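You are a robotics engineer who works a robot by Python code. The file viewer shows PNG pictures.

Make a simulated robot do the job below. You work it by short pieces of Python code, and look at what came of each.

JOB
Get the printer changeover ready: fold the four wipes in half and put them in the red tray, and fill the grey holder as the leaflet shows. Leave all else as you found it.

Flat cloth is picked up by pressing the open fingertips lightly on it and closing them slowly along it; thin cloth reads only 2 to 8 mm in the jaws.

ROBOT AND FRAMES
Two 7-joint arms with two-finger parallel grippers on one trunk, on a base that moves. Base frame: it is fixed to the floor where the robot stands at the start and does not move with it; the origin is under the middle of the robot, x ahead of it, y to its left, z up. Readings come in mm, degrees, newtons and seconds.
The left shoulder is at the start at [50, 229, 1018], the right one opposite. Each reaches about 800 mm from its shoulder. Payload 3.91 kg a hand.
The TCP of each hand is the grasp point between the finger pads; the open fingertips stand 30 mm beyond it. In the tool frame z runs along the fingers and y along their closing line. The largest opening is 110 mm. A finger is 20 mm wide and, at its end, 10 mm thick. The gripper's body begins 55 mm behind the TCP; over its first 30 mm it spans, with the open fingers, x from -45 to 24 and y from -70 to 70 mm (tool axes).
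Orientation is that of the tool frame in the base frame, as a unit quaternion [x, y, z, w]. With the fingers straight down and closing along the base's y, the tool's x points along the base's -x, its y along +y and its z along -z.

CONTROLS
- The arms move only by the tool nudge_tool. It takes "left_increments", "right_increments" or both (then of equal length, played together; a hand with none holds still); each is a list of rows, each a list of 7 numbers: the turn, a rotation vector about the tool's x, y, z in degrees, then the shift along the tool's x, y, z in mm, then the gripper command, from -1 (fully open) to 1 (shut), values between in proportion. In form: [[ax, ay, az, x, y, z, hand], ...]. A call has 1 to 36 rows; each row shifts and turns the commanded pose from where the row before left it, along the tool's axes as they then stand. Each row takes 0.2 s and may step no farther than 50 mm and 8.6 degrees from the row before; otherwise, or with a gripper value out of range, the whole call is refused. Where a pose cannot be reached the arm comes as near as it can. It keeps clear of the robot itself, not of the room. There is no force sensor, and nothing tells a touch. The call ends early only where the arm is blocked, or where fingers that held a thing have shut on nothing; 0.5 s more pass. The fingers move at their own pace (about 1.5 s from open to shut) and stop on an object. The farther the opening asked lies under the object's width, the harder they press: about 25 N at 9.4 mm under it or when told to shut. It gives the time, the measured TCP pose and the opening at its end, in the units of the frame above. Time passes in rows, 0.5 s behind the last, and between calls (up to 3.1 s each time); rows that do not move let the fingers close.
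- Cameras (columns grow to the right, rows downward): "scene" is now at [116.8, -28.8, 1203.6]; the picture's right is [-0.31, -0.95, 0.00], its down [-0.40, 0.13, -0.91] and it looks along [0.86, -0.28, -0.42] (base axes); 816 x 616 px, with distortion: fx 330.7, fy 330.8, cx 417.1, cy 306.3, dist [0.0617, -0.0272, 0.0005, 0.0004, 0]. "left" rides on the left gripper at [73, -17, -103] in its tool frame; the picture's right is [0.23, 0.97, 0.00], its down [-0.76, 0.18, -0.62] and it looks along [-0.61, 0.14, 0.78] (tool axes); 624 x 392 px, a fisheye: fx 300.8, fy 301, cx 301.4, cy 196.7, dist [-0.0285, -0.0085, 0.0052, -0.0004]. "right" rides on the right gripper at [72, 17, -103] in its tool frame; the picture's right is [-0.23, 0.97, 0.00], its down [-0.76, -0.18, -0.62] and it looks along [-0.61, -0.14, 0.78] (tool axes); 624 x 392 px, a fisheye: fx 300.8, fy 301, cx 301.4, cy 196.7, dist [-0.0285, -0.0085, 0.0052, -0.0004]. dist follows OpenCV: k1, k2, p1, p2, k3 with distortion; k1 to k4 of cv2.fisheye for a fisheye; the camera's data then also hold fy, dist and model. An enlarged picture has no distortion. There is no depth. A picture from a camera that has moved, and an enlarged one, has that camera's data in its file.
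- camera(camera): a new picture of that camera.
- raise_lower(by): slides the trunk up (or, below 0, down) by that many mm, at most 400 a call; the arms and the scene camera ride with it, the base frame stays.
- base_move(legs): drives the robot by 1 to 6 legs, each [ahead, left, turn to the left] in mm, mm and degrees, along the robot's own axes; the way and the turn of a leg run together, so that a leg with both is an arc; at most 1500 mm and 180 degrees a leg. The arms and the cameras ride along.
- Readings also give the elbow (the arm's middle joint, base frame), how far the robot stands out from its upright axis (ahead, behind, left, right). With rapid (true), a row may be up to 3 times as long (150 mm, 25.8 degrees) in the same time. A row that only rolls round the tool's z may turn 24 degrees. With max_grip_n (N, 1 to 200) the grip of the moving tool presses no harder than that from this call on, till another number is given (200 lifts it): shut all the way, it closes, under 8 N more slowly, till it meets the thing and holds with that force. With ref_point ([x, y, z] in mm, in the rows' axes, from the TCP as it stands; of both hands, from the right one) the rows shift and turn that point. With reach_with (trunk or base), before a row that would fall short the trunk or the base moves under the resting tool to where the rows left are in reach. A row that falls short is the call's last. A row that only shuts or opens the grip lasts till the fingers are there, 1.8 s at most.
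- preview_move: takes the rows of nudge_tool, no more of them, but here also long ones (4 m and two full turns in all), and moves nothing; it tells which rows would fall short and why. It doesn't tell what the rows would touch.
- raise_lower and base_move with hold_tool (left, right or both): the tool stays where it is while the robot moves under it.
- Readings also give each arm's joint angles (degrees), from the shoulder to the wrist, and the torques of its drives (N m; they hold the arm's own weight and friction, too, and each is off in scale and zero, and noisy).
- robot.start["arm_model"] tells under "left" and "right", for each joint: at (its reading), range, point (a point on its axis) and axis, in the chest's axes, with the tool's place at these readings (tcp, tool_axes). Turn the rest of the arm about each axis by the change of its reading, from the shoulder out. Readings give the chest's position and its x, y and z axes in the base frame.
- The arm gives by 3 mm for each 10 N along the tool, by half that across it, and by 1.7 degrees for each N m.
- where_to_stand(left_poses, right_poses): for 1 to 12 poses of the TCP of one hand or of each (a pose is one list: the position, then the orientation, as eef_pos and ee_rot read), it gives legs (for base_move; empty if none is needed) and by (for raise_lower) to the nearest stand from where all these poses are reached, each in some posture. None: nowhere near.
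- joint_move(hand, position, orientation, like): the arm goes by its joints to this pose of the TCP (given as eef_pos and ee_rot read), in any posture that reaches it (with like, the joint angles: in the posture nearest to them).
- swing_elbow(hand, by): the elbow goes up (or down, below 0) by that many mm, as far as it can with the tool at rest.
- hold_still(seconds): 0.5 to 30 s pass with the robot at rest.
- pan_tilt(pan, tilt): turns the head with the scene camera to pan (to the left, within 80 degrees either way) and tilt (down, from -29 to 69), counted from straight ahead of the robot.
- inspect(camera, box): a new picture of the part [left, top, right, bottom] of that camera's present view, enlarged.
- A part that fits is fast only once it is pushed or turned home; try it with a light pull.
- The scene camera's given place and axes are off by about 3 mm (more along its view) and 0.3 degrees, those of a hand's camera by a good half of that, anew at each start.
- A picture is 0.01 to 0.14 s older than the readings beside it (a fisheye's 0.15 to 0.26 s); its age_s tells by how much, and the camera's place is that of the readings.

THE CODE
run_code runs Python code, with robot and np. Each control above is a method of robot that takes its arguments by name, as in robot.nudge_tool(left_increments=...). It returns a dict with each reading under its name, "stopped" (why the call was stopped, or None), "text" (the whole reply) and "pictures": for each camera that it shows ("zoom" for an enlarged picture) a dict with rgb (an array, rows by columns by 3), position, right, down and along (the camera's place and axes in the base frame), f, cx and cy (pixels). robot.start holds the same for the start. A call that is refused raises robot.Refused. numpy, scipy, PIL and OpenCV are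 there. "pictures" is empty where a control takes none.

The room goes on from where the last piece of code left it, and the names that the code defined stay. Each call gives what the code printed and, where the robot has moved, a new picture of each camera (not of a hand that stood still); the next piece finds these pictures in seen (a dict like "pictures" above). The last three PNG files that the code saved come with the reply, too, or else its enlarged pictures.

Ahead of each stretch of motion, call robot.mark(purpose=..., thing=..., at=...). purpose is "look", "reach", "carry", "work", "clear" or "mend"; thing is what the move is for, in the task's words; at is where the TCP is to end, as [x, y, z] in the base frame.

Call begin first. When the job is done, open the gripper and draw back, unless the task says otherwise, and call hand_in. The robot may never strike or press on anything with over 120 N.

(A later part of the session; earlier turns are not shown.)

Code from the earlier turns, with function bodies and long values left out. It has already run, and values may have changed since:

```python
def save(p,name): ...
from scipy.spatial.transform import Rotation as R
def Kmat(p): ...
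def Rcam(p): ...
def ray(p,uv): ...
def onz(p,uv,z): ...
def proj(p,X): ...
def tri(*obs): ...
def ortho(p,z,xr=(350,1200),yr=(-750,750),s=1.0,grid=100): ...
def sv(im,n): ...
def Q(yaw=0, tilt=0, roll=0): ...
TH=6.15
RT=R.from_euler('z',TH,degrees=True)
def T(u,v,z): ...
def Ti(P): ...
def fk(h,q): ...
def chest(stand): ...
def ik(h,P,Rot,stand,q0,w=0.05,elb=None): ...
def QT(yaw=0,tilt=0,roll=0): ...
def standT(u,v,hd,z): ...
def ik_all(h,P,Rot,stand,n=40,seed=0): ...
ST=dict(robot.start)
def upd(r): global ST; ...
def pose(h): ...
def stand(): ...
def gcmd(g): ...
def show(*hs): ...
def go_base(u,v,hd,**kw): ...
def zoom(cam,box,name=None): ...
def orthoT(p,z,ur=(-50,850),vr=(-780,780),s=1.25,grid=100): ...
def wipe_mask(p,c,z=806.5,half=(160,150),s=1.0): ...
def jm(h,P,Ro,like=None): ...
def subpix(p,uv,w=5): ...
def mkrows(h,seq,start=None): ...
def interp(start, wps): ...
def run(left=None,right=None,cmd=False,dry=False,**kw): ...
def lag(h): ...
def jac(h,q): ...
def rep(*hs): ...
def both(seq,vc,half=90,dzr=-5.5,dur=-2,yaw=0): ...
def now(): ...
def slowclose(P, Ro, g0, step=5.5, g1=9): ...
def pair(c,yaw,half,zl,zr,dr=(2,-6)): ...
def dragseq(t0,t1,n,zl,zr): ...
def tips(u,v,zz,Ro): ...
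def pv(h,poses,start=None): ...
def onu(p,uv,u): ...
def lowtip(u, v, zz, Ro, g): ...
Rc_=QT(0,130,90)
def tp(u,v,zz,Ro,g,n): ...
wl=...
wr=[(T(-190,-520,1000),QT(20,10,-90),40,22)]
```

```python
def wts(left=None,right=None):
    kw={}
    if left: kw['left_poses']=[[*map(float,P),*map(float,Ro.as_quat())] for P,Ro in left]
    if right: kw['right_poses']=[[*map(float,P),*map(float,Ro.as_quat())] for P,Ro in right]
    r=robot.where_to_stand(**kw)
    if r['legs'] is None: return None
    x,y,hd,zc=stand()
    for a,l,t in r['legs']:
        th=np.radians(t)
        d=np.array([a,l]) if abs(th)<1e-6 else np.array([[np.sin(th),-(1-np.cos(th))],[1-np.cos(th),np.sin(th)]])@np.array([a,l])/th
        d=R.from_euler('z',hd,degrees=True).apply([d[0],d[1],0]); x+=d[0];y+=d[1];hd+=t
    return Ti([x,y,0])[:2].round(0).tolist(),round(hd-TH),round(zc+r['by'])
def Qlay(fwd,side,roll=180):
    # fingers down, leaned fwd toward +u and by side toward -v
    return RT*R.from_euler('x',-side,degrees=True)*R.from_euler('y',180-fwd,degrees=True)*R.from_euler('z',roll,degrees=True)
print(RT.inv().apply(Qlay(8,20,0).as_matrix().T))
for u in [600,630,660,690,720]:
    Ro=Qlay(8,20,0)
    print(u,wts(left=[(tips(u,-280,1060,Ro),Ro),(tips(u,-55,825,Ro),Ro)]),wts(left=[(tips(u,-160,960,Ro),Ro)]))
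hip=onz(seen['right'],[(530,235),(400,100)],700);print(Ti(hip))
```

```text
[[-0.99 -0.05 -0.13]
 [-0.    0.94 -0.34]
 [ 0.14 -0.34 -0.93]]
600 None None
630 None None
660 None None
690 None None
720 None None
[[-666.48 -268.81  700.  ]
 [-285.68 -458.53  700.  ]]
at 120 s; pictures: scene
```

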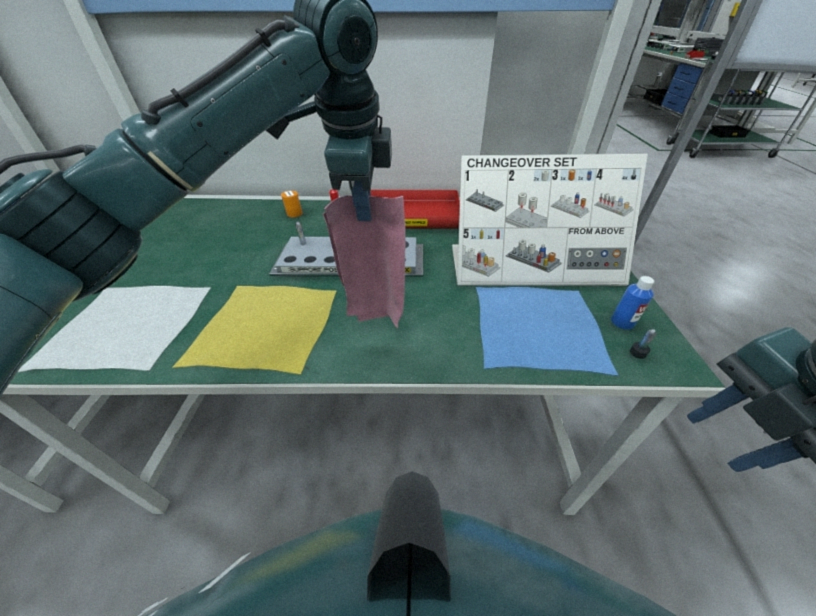

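```python
for u in [250,300,350,400,450,500,550,600,650]:
    Ro=Qlay(8,20,0); R2=Qlay(35,0,0)
    print(u,wts(left=[(tips(u,-160,960,Ro),Ro)]),wts(left=[(tips(u,-100,850,R2),R2)]),wts(right=[(tips(u,-100,850,R2),R2)]))
print(ST['stands out'],ST['trunk travel left (down, up)'])
```

```text
250 ([-253.0, -195.0], 0, 1169) ([-328.0, -195.0], 0, 1169) ([-328.0, -120.0], 0, 1169)
300 ([-253.0, -195.0], 0, 1169) ([-328.0, -270.0], 0, 1169) ([-253.0, -120.0], 0, 1169)
350 ([-178.0, -195.0], 0, 1169) ([-253.0, -195.0], 0, 1169) ([-253.0, -45.0], 0, 1169)
400 ([-178.0, -195.0], -15, 1169) ([-253.0, -270.0], 0, 1069) ([-178.0, -120.0], 0, 1169)
450 ([-178.0, -270.0], -15, 1169) ([-178.0, -270.0], 0, 1169) ([-178.0, 30.0], 0, 1169)
500 ([-253.0, -195.0], -60, 1169) ([-178.0, -195.0], -15, 1169) ([-178.0, -45.0], 15, 1169)
550 ([-253.0, -195.0], -60, 1169) ([-178.0, -270.0], -15, 1069) ([-178.0, 30.0], 15, 1069)
600 None ([-253.0, -195.0], -60, 1069) ([-253.0, -45.0], 60, 1069)
650 None ([-178.0, -45.0], -90, 869) ([-178.0, -195.0], 90, 869)
[610.0, 300.0, 360.0, 600.0] [-387.0, 116.0]
at 120 s; pictures: scene
```

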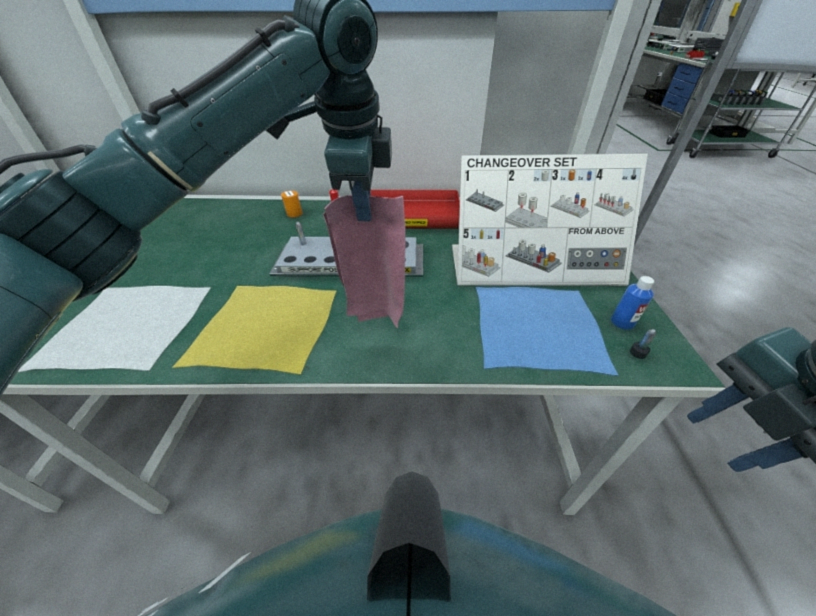

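```python
go_base(-215,-110,0); show()
for u in [500,550,580,600,620,640,660,680,700]:
    R2=Qlay(27,10,0)
    print(u,wts(left=[(tips(u,-160,950,R2),R2)]))
```

```text
left uvz [ 355.7  -27.2 1124.1] zaxis [ 0.24 -0.   -0.97] gap 2.5 q [90.9, 14.9, -63.8, 72.0, 70.3, -107.0, -39.2] tq [16.46, 0.76, 5.64, -0.62, -0.19, 0.31, -0.07] elb [ 139.  185. 1183.]
right uvz [  72.7 -436.1 1000.6] zaxis [ 0.17  0.06 -0.98] gap 40.9 q [61.8, 99.0, -58.9, 142.6, 90.6, -79.5, -64.7] tq [4.17, 3.84, 4.36, -0.07, -0.05, 0.09, 0.0] elb [-186. -645. 1193.]
stand uv [-212. -106.] hd 0.3 chest z 1169.2 t 122.7
500 ([-135.0, -330.0], 0, 1169)
550 ([-212.0, -106.0], -60, 1169)
580 ([-212.0, -106.0], -60, 1169)
600 ([-211.0, -181.0], -60, 1169)
620 ([-211.0, -181.0], -60, 1169)
640 ([-212.0, -106.0], -60, 1169)
660 ([-212.0, -106.0], -60, 1169)
680 ([-212.0, -106.0], -60, 1169)
700 None
at 123 s; pictures: scene, right, left
```

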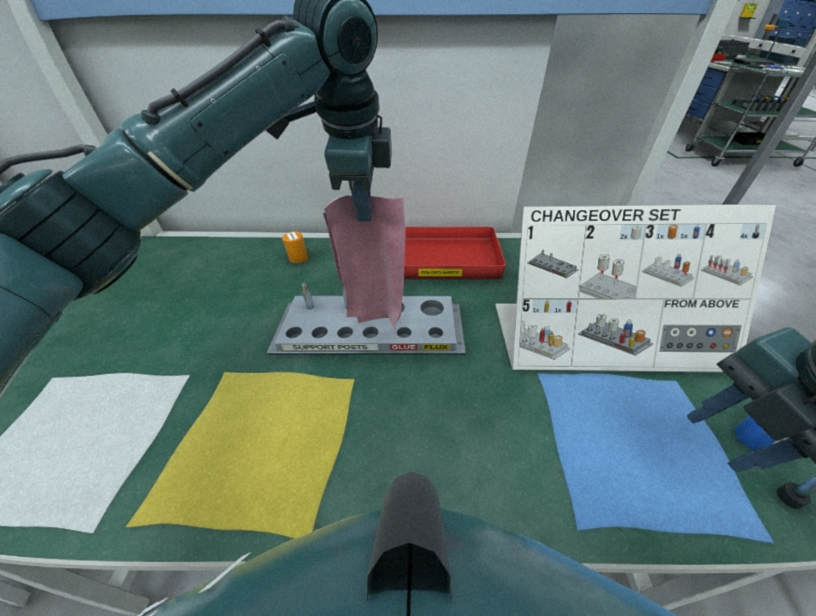

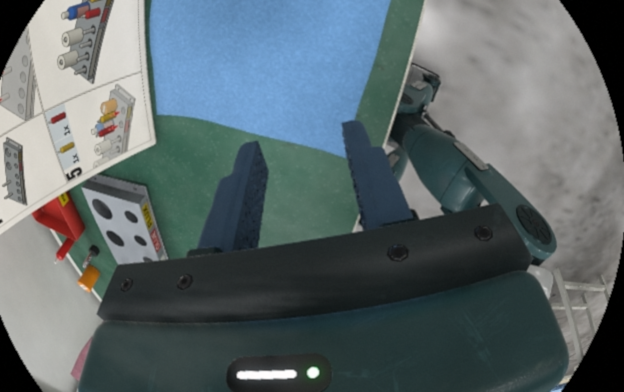

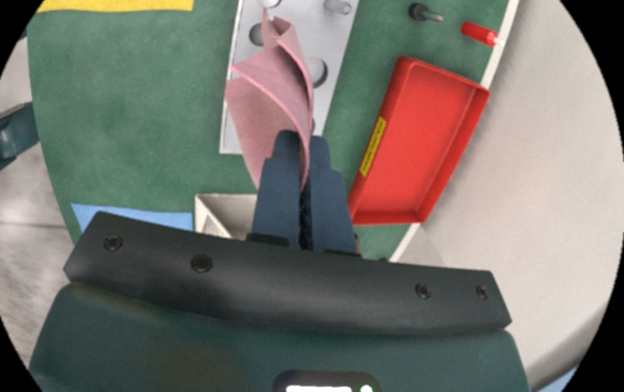

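```python
PC=dict(seen)
go_base(-214,-160,-60,hold_tool='left'); show()
upd(robot.pan_tilt(pan=50,tilt=35))
Ra=Qlay(24,-5,0); Rb=Qlay(25,22,0)
wl=[tp(500,-110,1105,QT(45,18,90),0,7),tp(662,-283,1085,Ra,0,8)]
run(left=wl+[tp(662,-275,1030,Ra,0,3),tp(662,-75,835,Rb,0,10)],dry=True)
```

```text
left uvz [ 358.1  -46.2 1124.4] zaxis [ 0.24 -0.01 -0.97] gap 2.5 q [81.3, 130.3, -58.5, 120.1, 96.6, -99.8, -38.7] tq [-2.19, 2.1, 5.74, -3.46, -0.26, 0.29, -0.01] elb [ 140.  181. 1209.]
right uvz [-376.9 -567.2 1000.5] zaxis [ 0.13 -0.12 -0.98] gap 40.9 q [61.7, 99.0, -59.1, 142.6, 90.3, -79.2, -64.7] tq [4.09, 3.58, 4.34, -0.06, -0.03, 0.12, -0.01] elb [-682. -436. 1195.]
stand uv [-220. -159.] hd -62.0 chest z 1170.6 t 133.6
left hand would fall short: row 28 (row 28: joint 1, 5 at its end (1 is at the shoulder); short by 15.0 mm and 1.0 degrees; another posture of the arm reaches the last pose; with reach_with the robot looks for a place from which the rows are in reach)
at 135 s; pictures: scene, right, left
```

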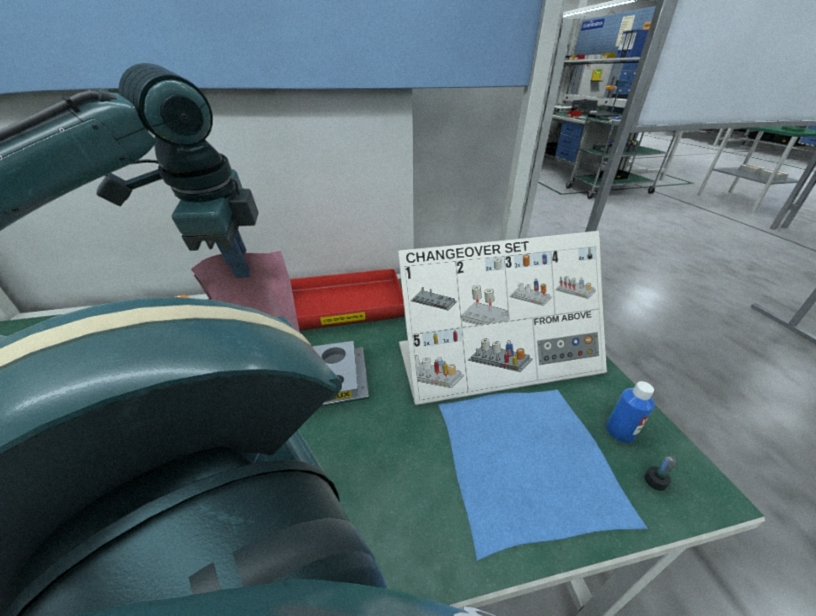

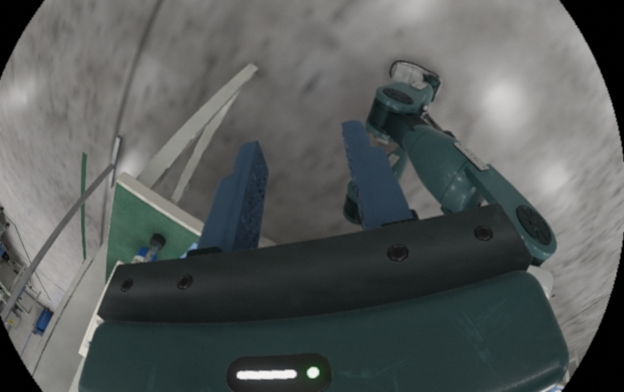

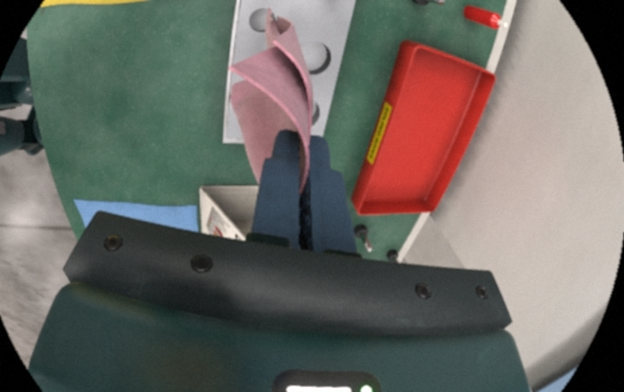

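```python
def Qob(al,be,s=1):
    # s=1: fingers lean toward -v (lay toward +v); s=-1 mirrored
    F=R.from_matrix(np.array([[-1,0,0],[0,0,-s],[0,-s,0]],float).T)
    a=np.array([np.cos(np.radians(al)),s*np.sin(np.radians(al)),0])*s
    return RT*R.from_rotvec(a*np.radians(be))*F
print(RT.inv().apply(Qob(-27,85).as_matrix().T))
for al,be in [(-27,85),(-27,95),(-24,100),(-30,75)]:
    Rb=Qob(al,be)
    for Ra in [Qlay(24,-5,0),Qlay(24,-5,15)]:
        wl=[tp(500,-110,1105,QT(45,18,90),0,7),tp(662,-283,1085,Ra,0,8)]
        print(al,be,end=' '); run(left=wl+[tp(662,-275,1030,Ra,0,3),tp(662,-80,835,Rb,0,10),tp(662,-50,850,Rb,0,2),tp(640,-50,920,Rb,0,2)],dry=True)
```

```text
[[-0.81  0.37 -0.45]
 [ 0.45  0.89 -0.09]
 [ 0.37 -0.28 -0.89]]
-27 85 left hand would fall short: row 28 (row 28: joint 1, 5 at its end (1 is at the shoulder); short by 24.0 mm and 2.0 degrees; another posture of the arm reaches the last pose; with reach_with the robot looks for a place from which the rows are in reach)
-27 85 left hand would fall short: row 28 (row 28: joint 1, 5 at its end (1 is at the shoulder); short by 24.0 mm and 2.0 degrees; another posture of the arm reaches the last pose; with reach_with the robot looks for a place from which the rows are in reach)
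-27 95 every row is in reach
-27 95 every row is in reach
-24 100 every row is in reach
-24 100 every row is in reach
-30 75 left hand would fall short: row 27, 28 (row 27: joint 1, 5 at its end (1 is at the shoulder); short by 25.0 mm and 3.0 degrees; another posture of the arm reaches the last pose; with reach_with the robot looks for a place from which the rows are in reach)
-30 75 left hand would fall short: row 27, 28 (row 27: joint 1, 5 at its end (1 is at the shoulder); short by 27.0 mm and 3.0 degrees; another posture of the arm reaches the last pose; with reach_with the robot looks for a place from which the rows are in reach)
at 135 s; pictures: scene
```

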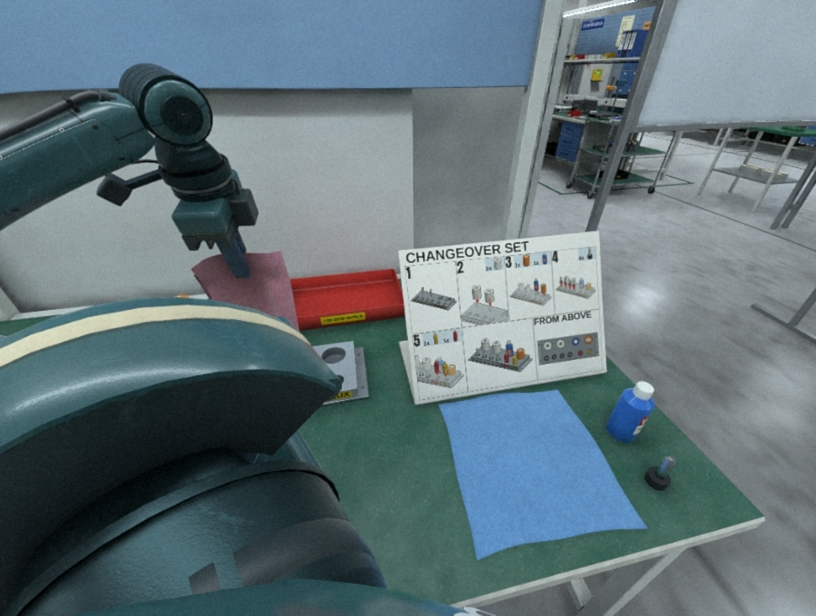

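```python
Ra=Qlay(24,-5,0)
run(left=[tp(500,-110,1105,QT(45,18,90),0,7),tp(662,-278,1082,Ra,0,9)]);show('left')
z=zoom('scene',[240,150,460,340],'c.png')
```

```text
left uvz [ 649.5 -280.1 1109.3] zaxis [ 0.41  0.08 -0.91] gap 2.5 q [-65.4, 132.7, 32.5, 18.4, 116.5, -75.0, 26.6] tq [13.51, 6.05, 1.95, -5.5, -0.32, 0.4, 0.02] elb [ 299. -176. 1246.]
stand uv [-220. -159.] hd -62.0 chest z 1170.2 t 139.0
at 139 s; pictures: scene, left, c.png
```

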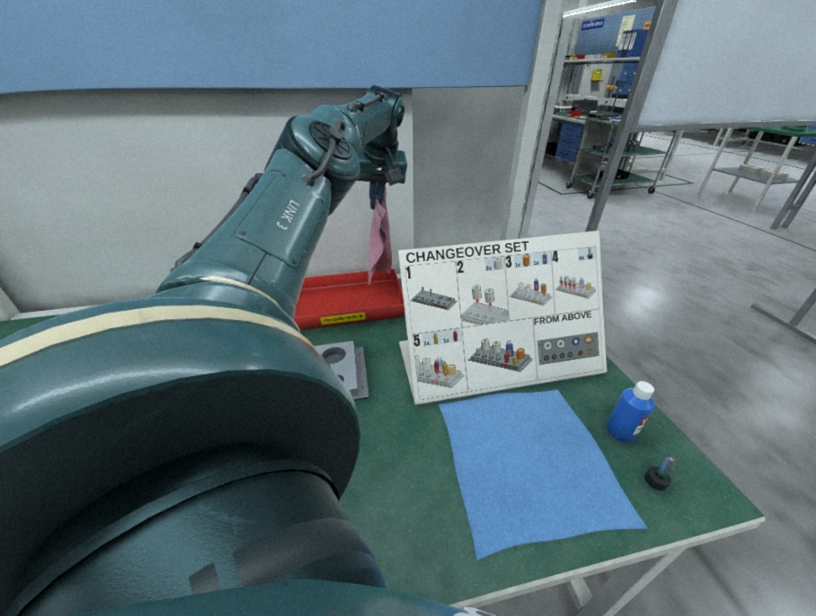

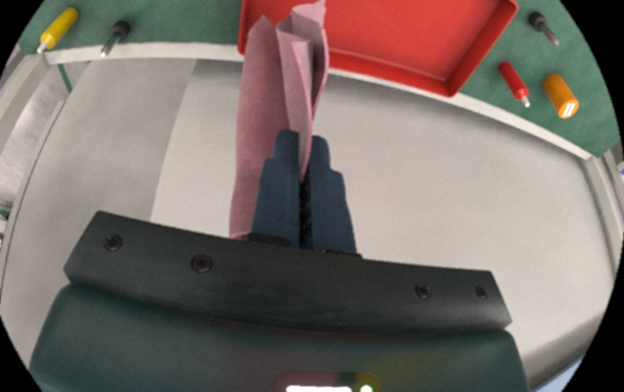

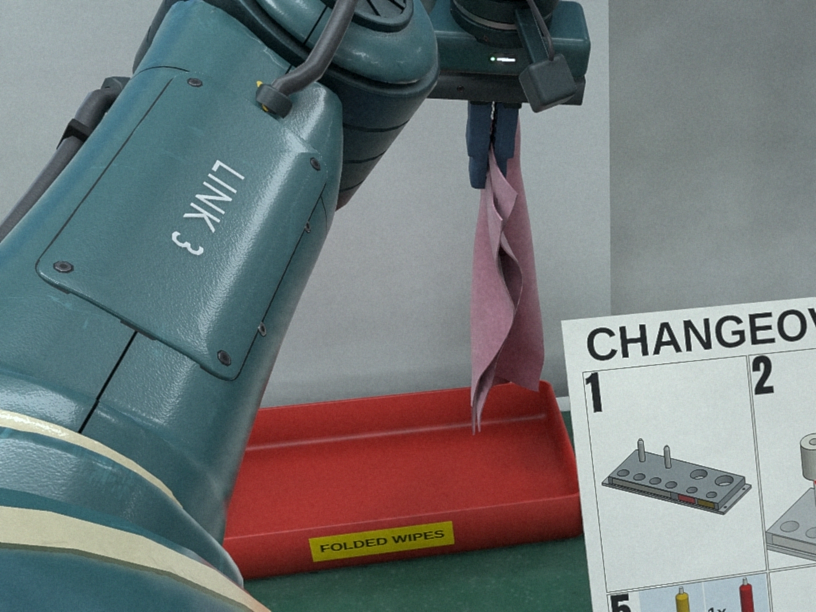

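```python
PD=dict(seen)
for nm,a,b in [('near',(323,1),(477,432)),('far',(263,16),(540,393))]:
    X,e=tri((seen['left'],a),(z,b));print(nm,Ti(X).round(0),e)
print('tray rim in left cam',Ti(onz(seen['left'],[(239,52),(452,95),(519,5)],845)).round(0))
print('tube,post',Ti(onz(seen['left'],[(70,14),(121,29),(537,20),(506,68),(553,82)],805)).round(0))
zl=zoom('left',[200,0,400,200],'a.png')
```

```text
near [ 680. -250.  858.] [0.8, 0.8]
far [ 703. -310.  877.] [1.8, 1.8]
tray rim in left cam [[ 780. -337.  845.]
 [ 775.  -15.  845.]
 [ 584.  -13.  845.]]
tube,post [[ 731. -620.  805.]
 [ 771. -529.  805.]
 [ 592.   71.  805.]
 [ 704.   82.  805.]
 [ 675.  210.  805.]]
at 142 s; pictures: a.png
```

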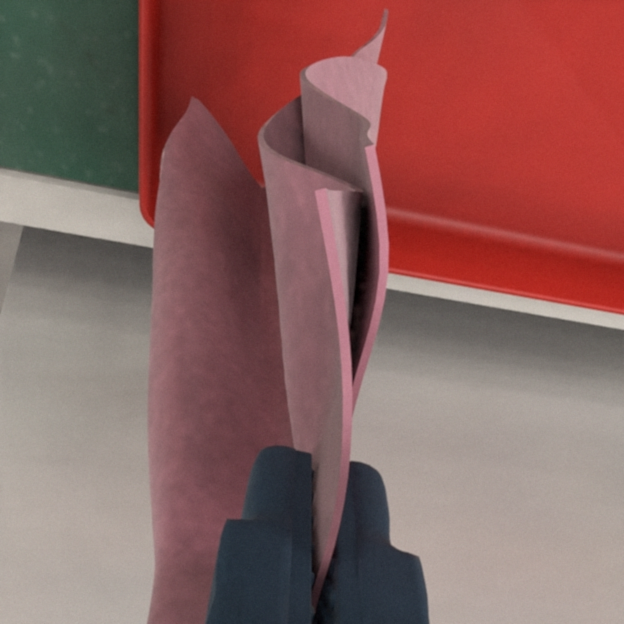

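```python
robot.mark(purpose='mend',thing='folded pink wipe',at=T(635,-280,1110).tolist())
def Qh(phi,tau,psi):
    # phi: lean in the cloth's plane (toward +u); tau: fingers toward -v; psi: yaw
    return RT*R.from_euler('z',psi,degrees=True)*R.from_euler('x',-tau,degrees=True)*R.from_euler('y',180-phi,degrees=True)
Ra=Qh(6,-6,-8)
run(left=[tp(560,-215,1090,Ra,0,7)],cmd=True)
go_base(-212,-222,-68,hold_tool='left'); show('left')
z=zoom('scene',[180,150,440,370],'c.png')
```

```text
left uvz [ 557.  -216.6 1119.4] zaxis [ 0.11  0.09 -0.99] gap 2.5 q [33.3, 98.0, -16.4, 65.8, 80.6, -106.5, 29.1] tq [5.01, 13.9, 5.64, -1.54, -0.11, 0.26, -0.03] elb [ 305.  -64. 1213.]
stand uv [-208. -224.] hd -68.0 chest z 1171.2 t 148.5
at 149 s; pictures: scene, right, left, c.png
```

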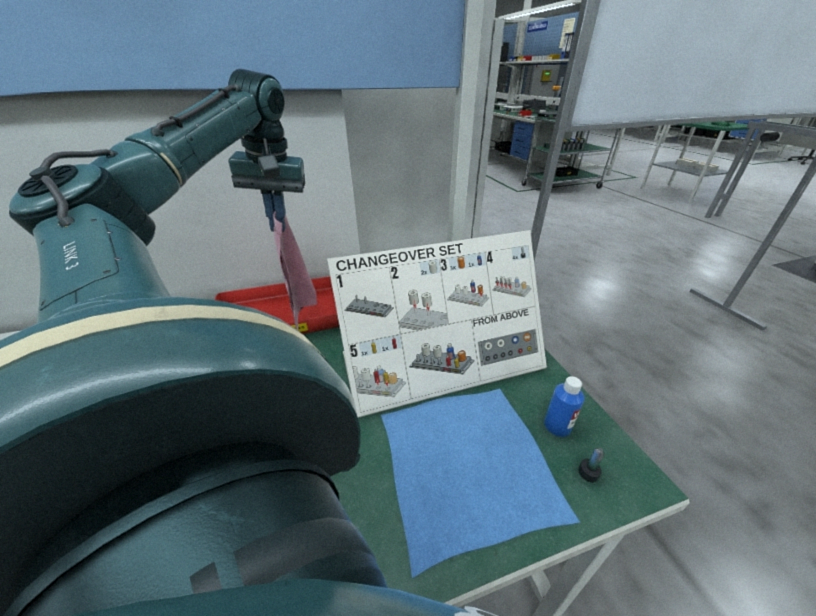

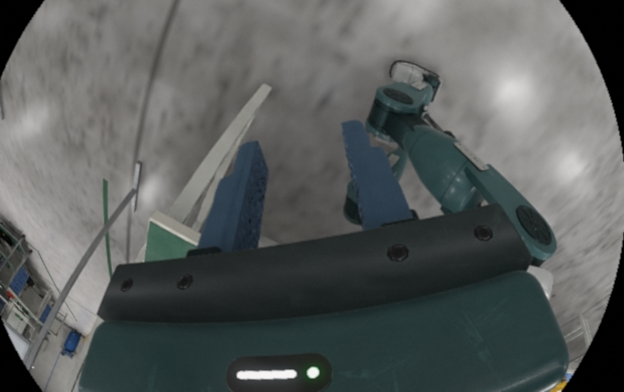

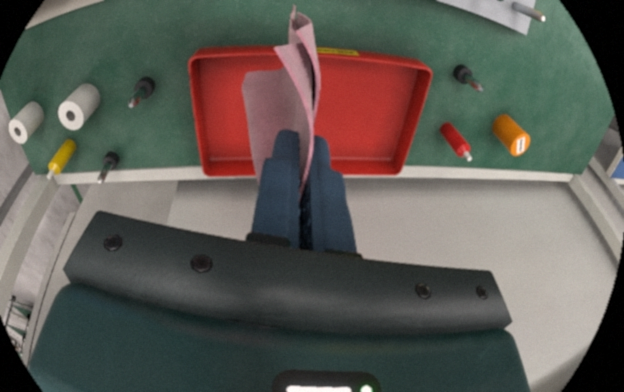

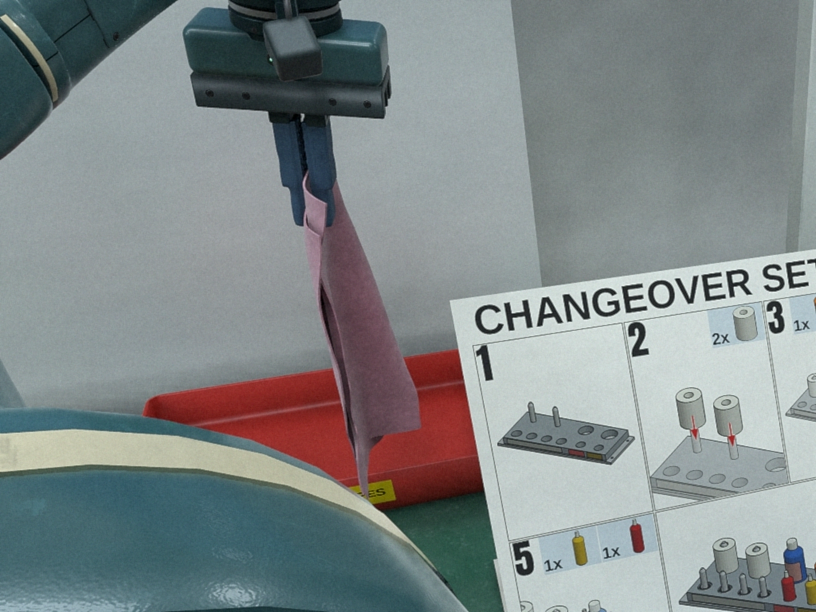

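```python
PE=dict(seen)
for nm,a,b in [('near',(294,5),(366,497)),('far',(245,73),(420,428))]:
    X,e=tri((seen['left'],a),(z,b));print(nm,Ti(X).round(0),e)
print('tray rim in left cam',Ti(onz(seen['left'],[(189,52),(433,66),(202,176),(401,175)],845)).round(0))
ZB=zoom('left',[0,60,180,200],'a.png'); ZC=zoom('left',[420,40,560,180],'b.png'); zoom('left',[220,0,360,140],'c.png');
```

```text
near [ 519. -204.  872.] [2.4, 2.4]
far [ 604. -255.  873.] [4.3, 4.3]
tray rim in left cam [[ 584. -334.  845.]
 [ 581.   -6.  845.]
 [ 794. -338.  845.]
 [ 787.    2.  845.]]
at 149 s; pictures: a.png, b.png, c.png
```

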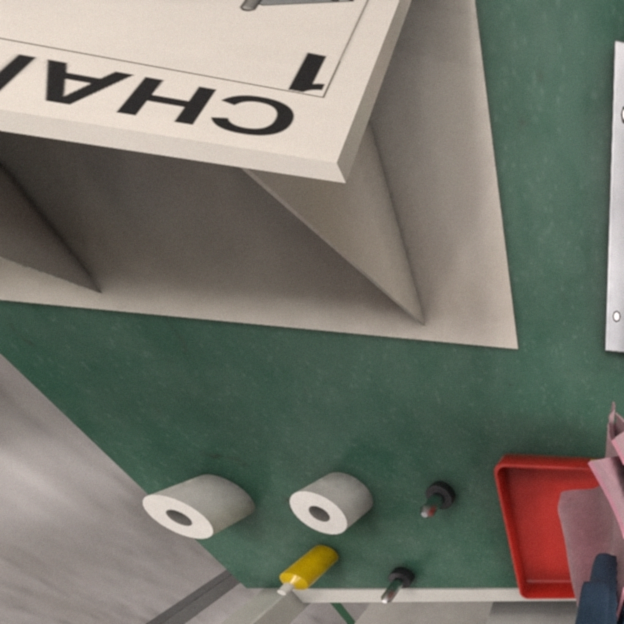

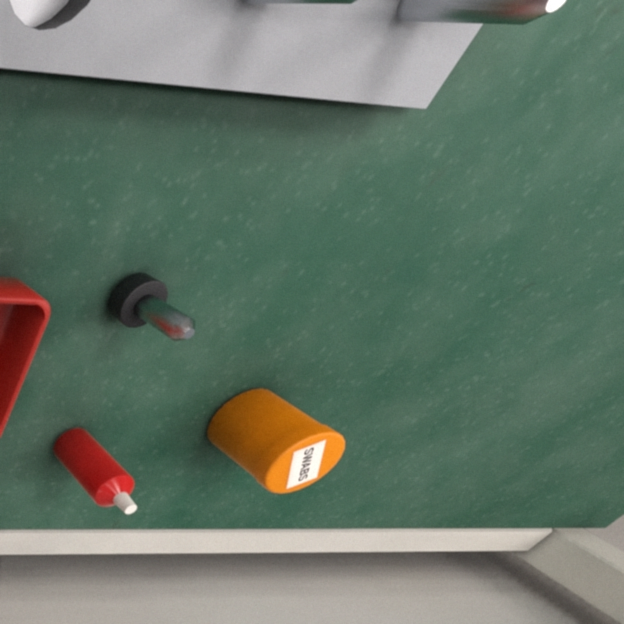

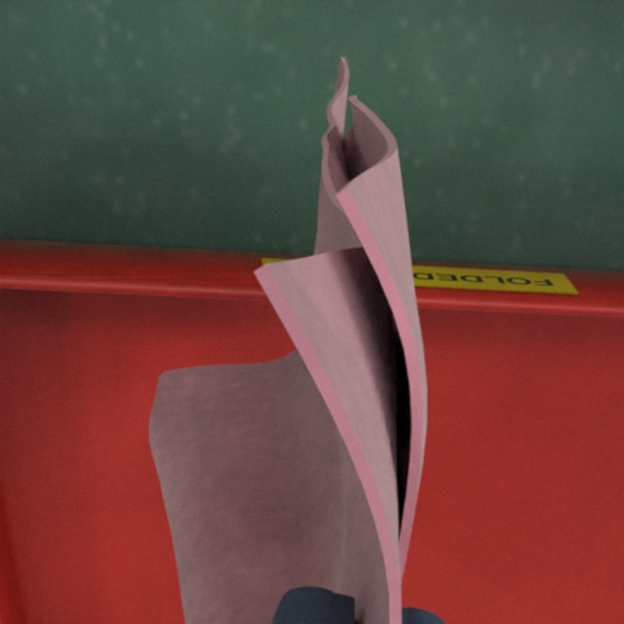

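```python
robot.mark(purpose='carry',thing='folded pink wipe',at=T(652,-62,860).tolist())
Ra=Qh(9,0,15)
w1=[tp(631,-275,1080,Ra,0,7),tp(632,-272,1045,Ra,0,3),tp(634,-255,1015,Qh(10,0,12),0,3),tp(640,-203,965,Qh(12,0,2),0,4)]
w2=[tp(651,-137,900,Qob(-16,88),0,5),tp(660,-87,850,Qob(-21,86),0,4),tp(662,-72,835,Qob(-22,85),0,2)]
run(left=w1+w2,dry=True)
run(left=w1);show('left')
z=zoom('scene',[160,180,400,380],'c.png'); zl=zoom('left',[150,0,450,240],'a.png')
```

```text
every row is in reach
left uvz [ 633.4 -203.4  994.4] zaxis [ 0.21  0.01 -0.98] gap 2.5 q [-17.6, 91.2, 17.2, 48.3, 85.2, -80.0, 29.1] tq [4.52, 17.06, 4.79, -1.71, -0.15, 0.28, -0.01] elb [ 317.  -88. 1177.]
stand uv [-208. -224.] hd -68.0 chest z 1171.4 t 153.0
at 154 s; pictures: scene, left, c.png, a.png
```

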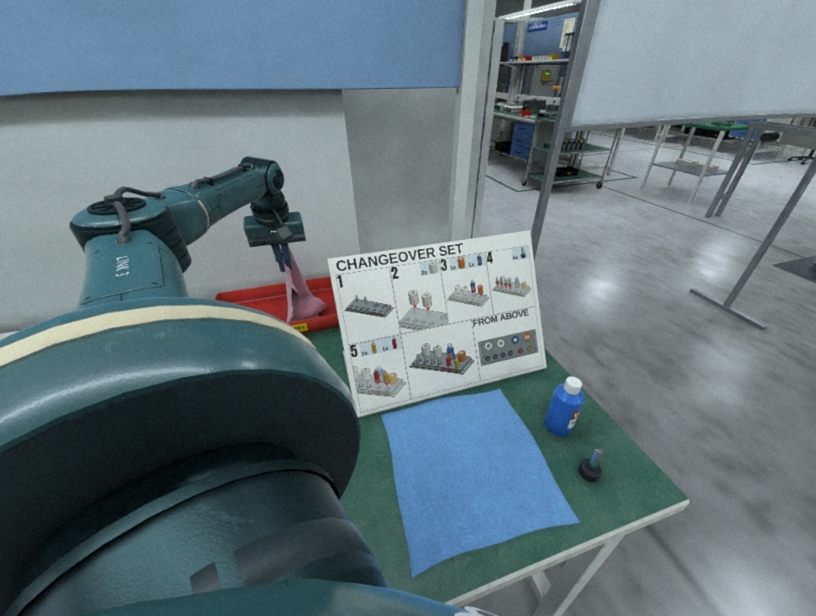

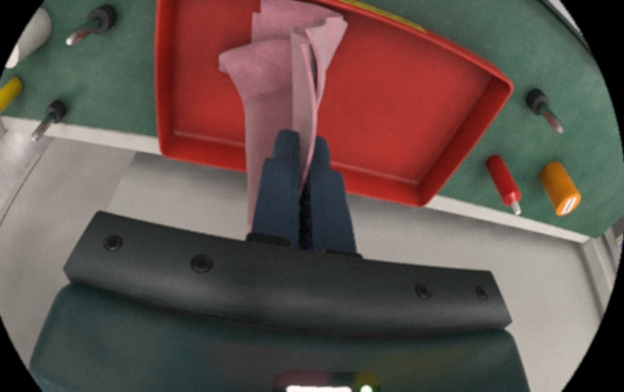

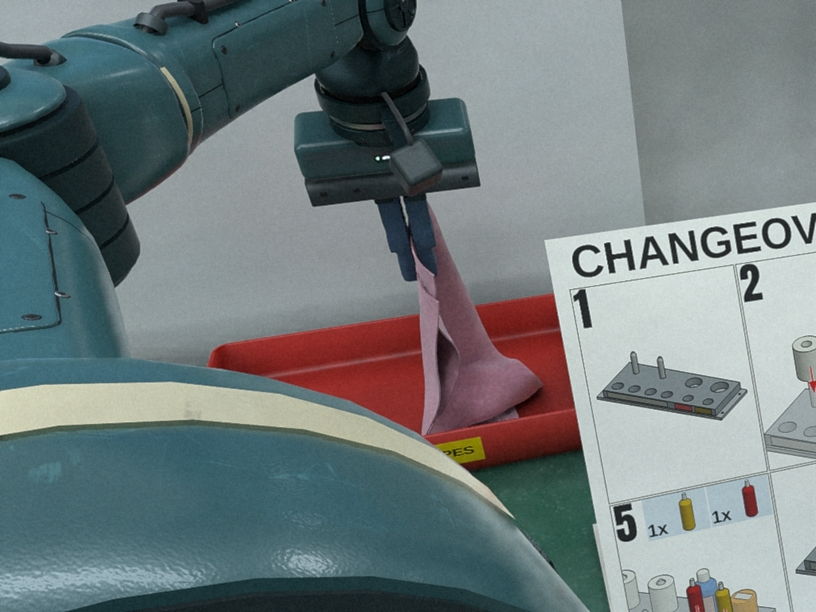

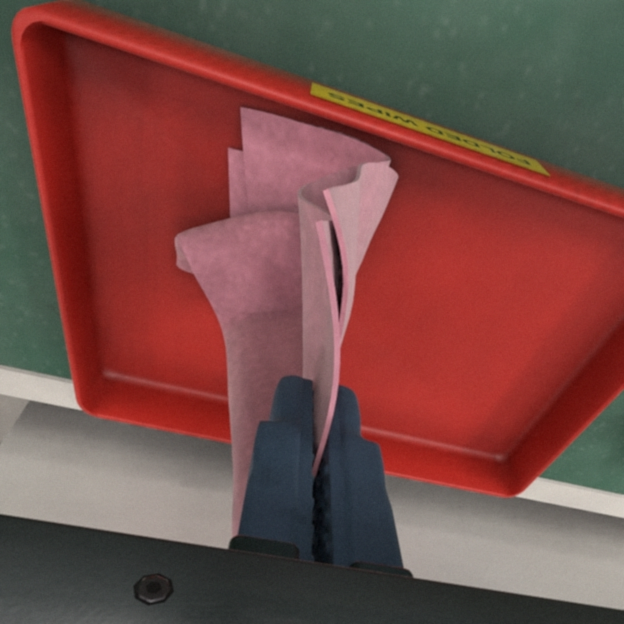

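```python
print(Ti(onz(zl,[(241,108),(228,148),(388,160)],809)).round(0))
print('rim',Ti(onz(zl,[(14,20),(82,410),(520,494)],845)).round(0))
X,e=tri((zl,(176,245)),(z,(542,383)));print('bulge',Ti(X).round(0),e)
run(left=[tp(655,-150,935,Qh(15,5,-5),0,5)],cmd=True)
z=zoom('scene',[160,180,400,380],'c.png'); zl=zoom('left',[130,0,430,240],'a.png')
```

```text
[[ 605. -255.  809.]
 [ 623. -259.  809.]
 [ 606. -181.  809.]]
rim [[ 594. -336.  845.]
 [ 794. -336.  845.]
 [ 783.    1.  845.]]
bulge [ 670. -276.  823.] [3.7, 3.7]
at 156 s; pictures: scene, left, c.png, a.png
```

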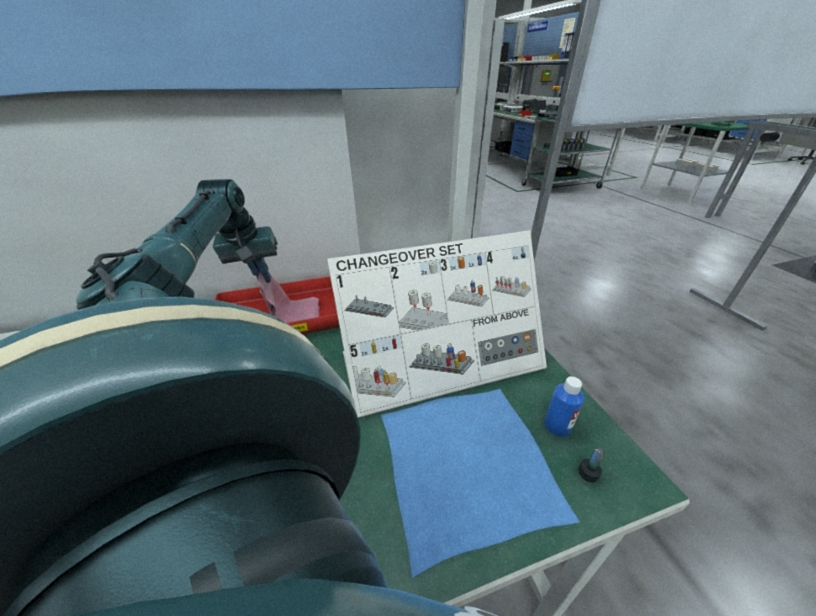

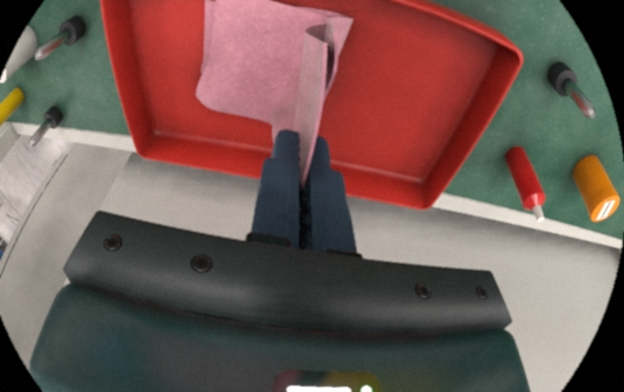

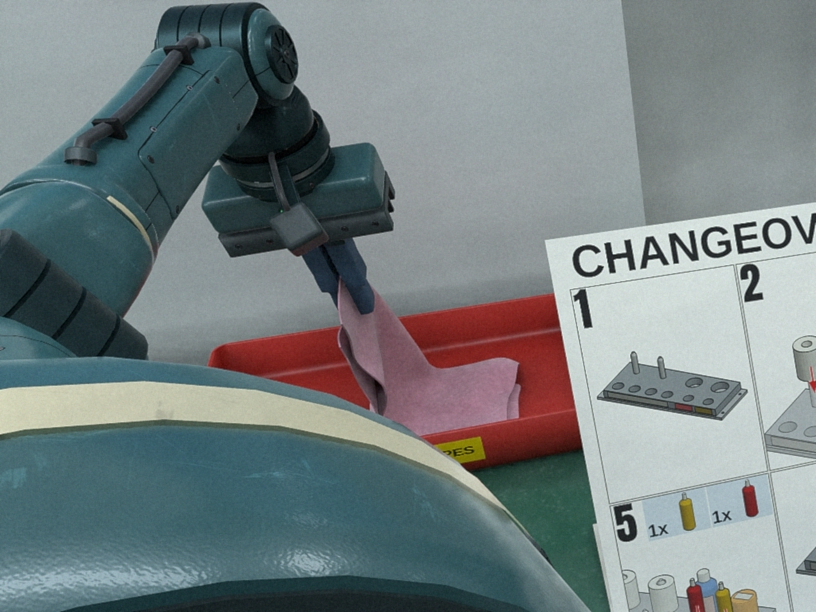

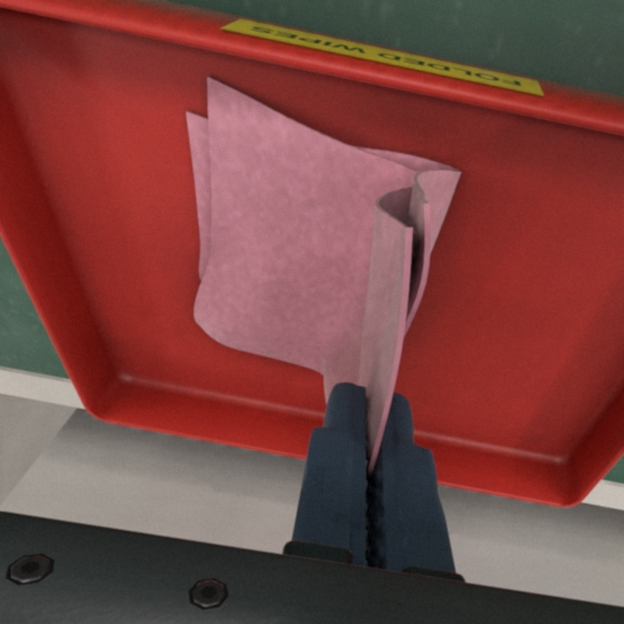

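```python
print(Ti(onz(zl,[(207,77),(187,112),(200,275),(194,315),(215,343),(325,372),(460,172)],809)).round(0))
print('rim',Ti(onz(zl,[(92,415),(578,505)],845)).round(0),'floor',Ti(onz(zl,[(122,378),(565,462)],808)).round(0))
zz=zoom('left',[170,30,290,150],'a.png')
sv(orthoT(zl,809,(570,800),(-350,20),0.4,50),'b.png')
```

```text
[[ 607. -242.  809.]
 [ 620. -253.  809.]
 [ 696. -259.  809.]
 [ 723. -267.  809.]
 [ 741. -257.  809.]
 [ 746. -184.  809.]
 [ 621. -131.  809.]]
rim [[ 794. -337.  845.]
 [ 785.    3.  845.]] floor [[ 791. -333.  808.]
 [ 784.   -2.  808.]]
at 156 s; pictures: a.png, b.png
```

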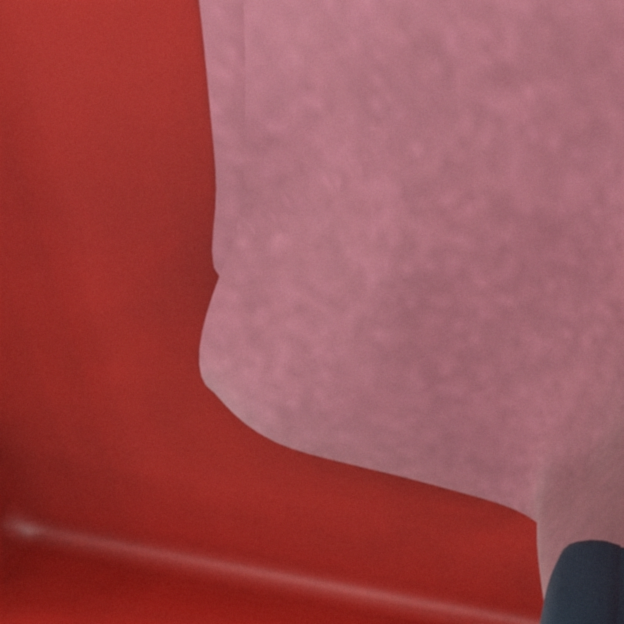

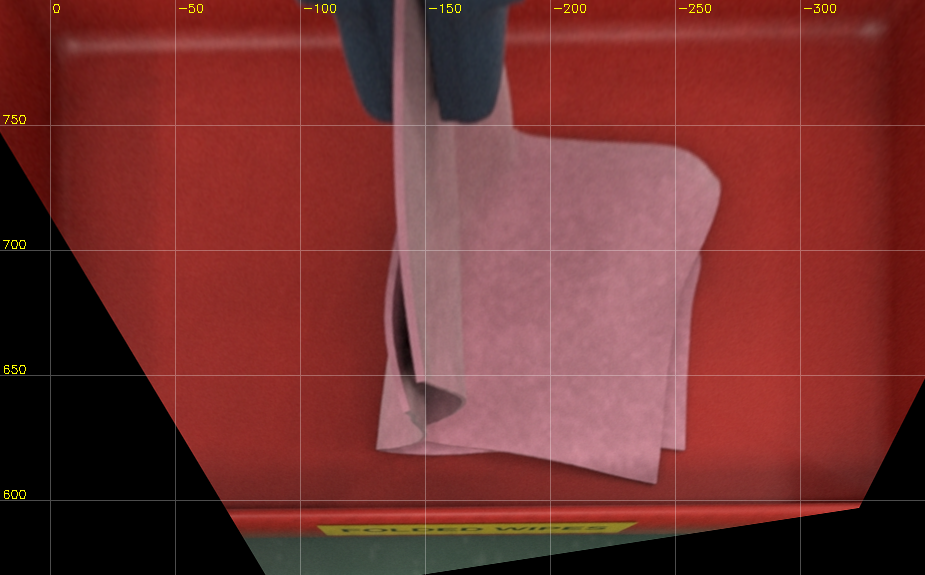

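```python
robot.mark(purpose='mend',thing='folded pink wipe',at=T(632,-300,1075).tolist())
run(left=[tp(645,-215,990,Qh(12,0,0),0,4),tp(636,-255,1045,Qh(10,0,5),0,4),tp(634,-298,1048,Qh(10,0,10),0,3)],cmd=True);show('left')
z=zoom('scene',[160,180,400,380],'c.png'); zl=zoom('left',[150,0,450,240],'a.png')
```

```text
left uvz [ 628.3 -298.7 1077.4] zaxis [ 0.17  0.03 -0.98] gap 2.5 q [-46.2, 115.1, 22.2, 34.1, 115.6, -82.2, 37.1] tq [9.36, 11.27, 3.4, -5.12, -0.19, 0.2, -0.01] elb [ 321. -184. 1254.]
stand uv [-208. -224.] hd -68.0 chest z 1171.4 t 158.4
at 159 s; pictures: scene, left, c.png, a.png
```

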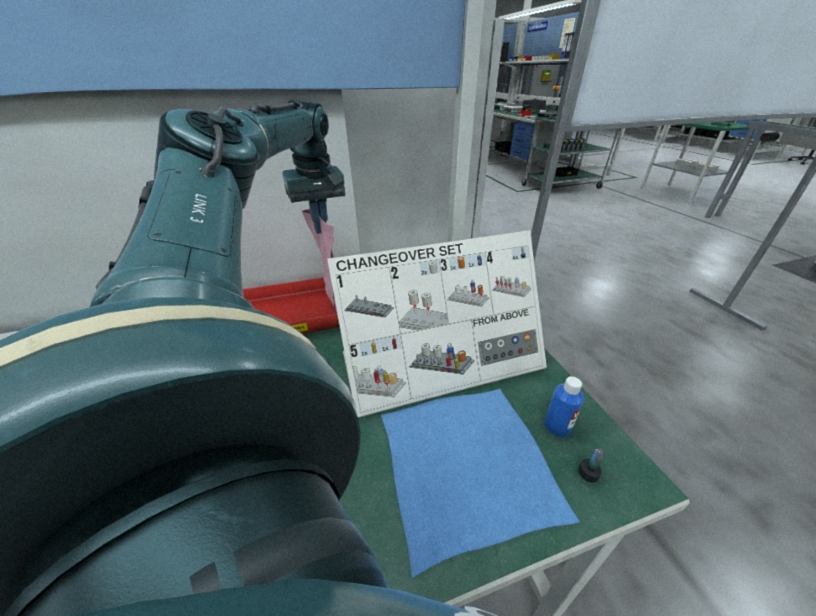

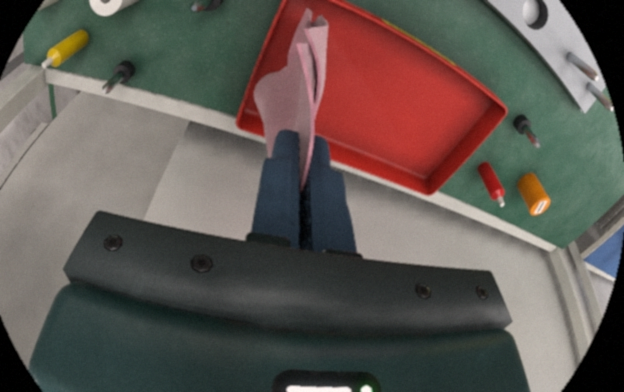

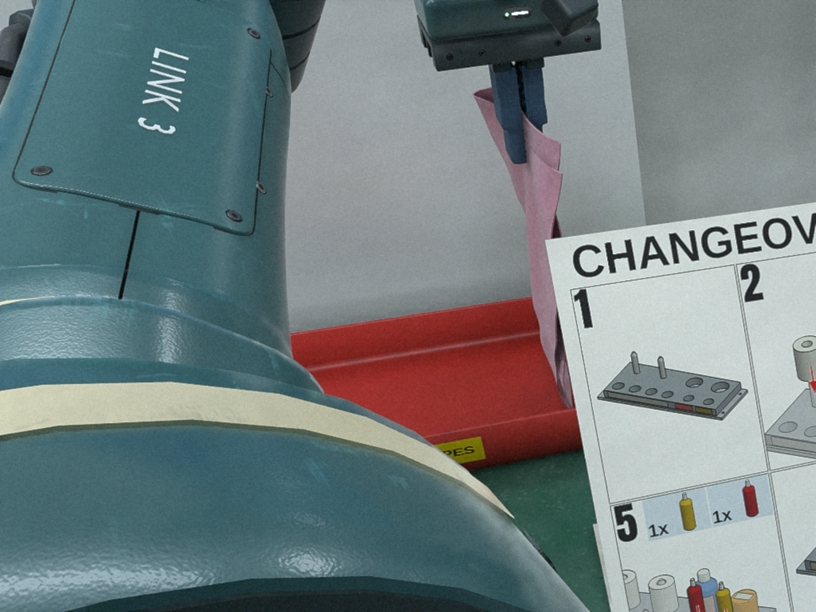

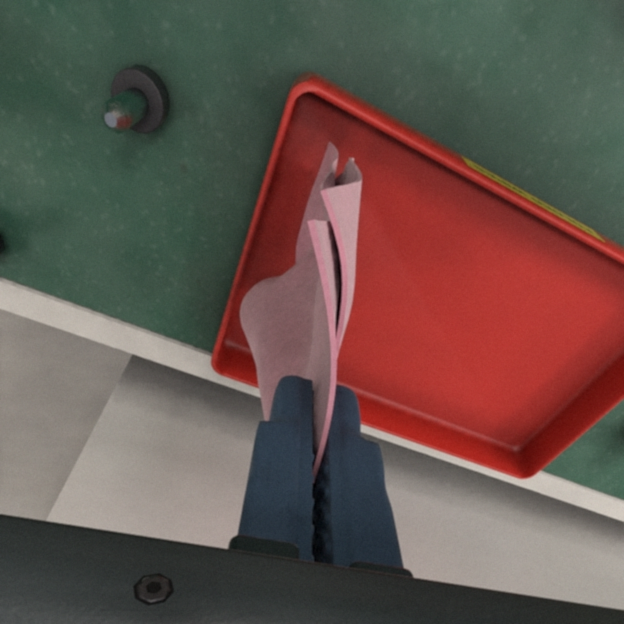

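```python
robot.mark(purpose='carry',thing='folded pink wipe',at=T(658,-70,860).tolist())
w=[tp(635,-286,1022,Qh(10,0,8),0,2),tp(642,-232,968,Qh(12,0,0),0,4),tp(654,-180,925,Qh(15,5,-6),0,4),tp(662,-128,877,Qob(-19,86),0,4),tp(668,-85,838,Qob(-22,82),0,4)]
run(left=w,cmd=True);show('left')
zl=zoom('left',[60,0,460,260],'a.png')
```

```text
PREVIEW: left hand would fall short: row 18 (row 18: the arm is stretched; short by 6.0 mm and 1.0 degrees; the last pose is in reach with the trunk moved by -50.0 mm; with reach_with the robot looks for a place from which the rows are in reach)
Traceback (most recent call last):
  File "code62", line 4, in <module>
    run(left=w,cmd=True);show('left')
    ~~~^^^^^^^^^^^^^^^^^
  File "code16", line 11, in run
    print('PREVIEW:',pv['text']); raise RuntimeError('would fall short')
                                  ^^^^^^^^^^^^^^^^^^^^^^^^^^^^^^^^^^^^^^
RuntimeError: would fall short
at 159 s; pictures: scene
```

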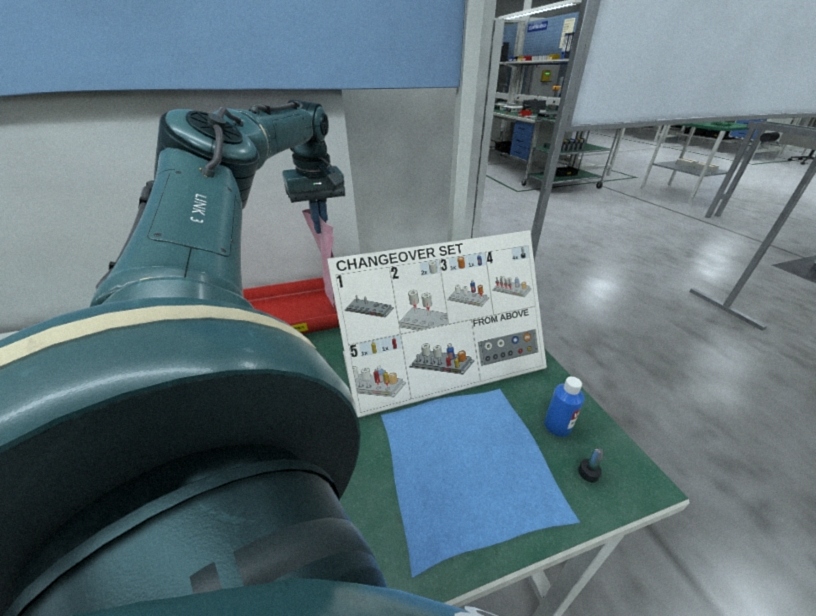

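```python
w=[tp(635,-286,1022,Qh(10,0,8),0,2),tp(642,-232,968,Qh(12,0,0),0,4),tp(654,-180,925,Qh(15,5,-6),0,4),tp(662,-128,877,Qob(-21,88),0,4),tp(666,-85,838,Qob(-27,88),0,4)]
run(left=w+[tp(666,-45,838,Qob(-29,92),24,3)],cmd=True,dry=True)
run(left=w,cmd=True);show('left')
zl=zoom('left',[60,0,460,260],'a.png')
```

```text
every row is in reach
left uvz [653.5 -77.8 865.5] zaxis [ 0.39 -0.23 -0.89] gap 2.5 q [-22.5, 67.0, 48.6, 35.1, 73.4, -62.8, -30.2] tq [0.7, 16.08, 3.32, 1.65, 0.08, 0.57, 0.06] elb [ 280.  -48. 1067.]
stand uv [-208. -224.] hd -68.0 chest z 1171.4 t 164.4
at 164 s; pictures: scene, left, a.png
```

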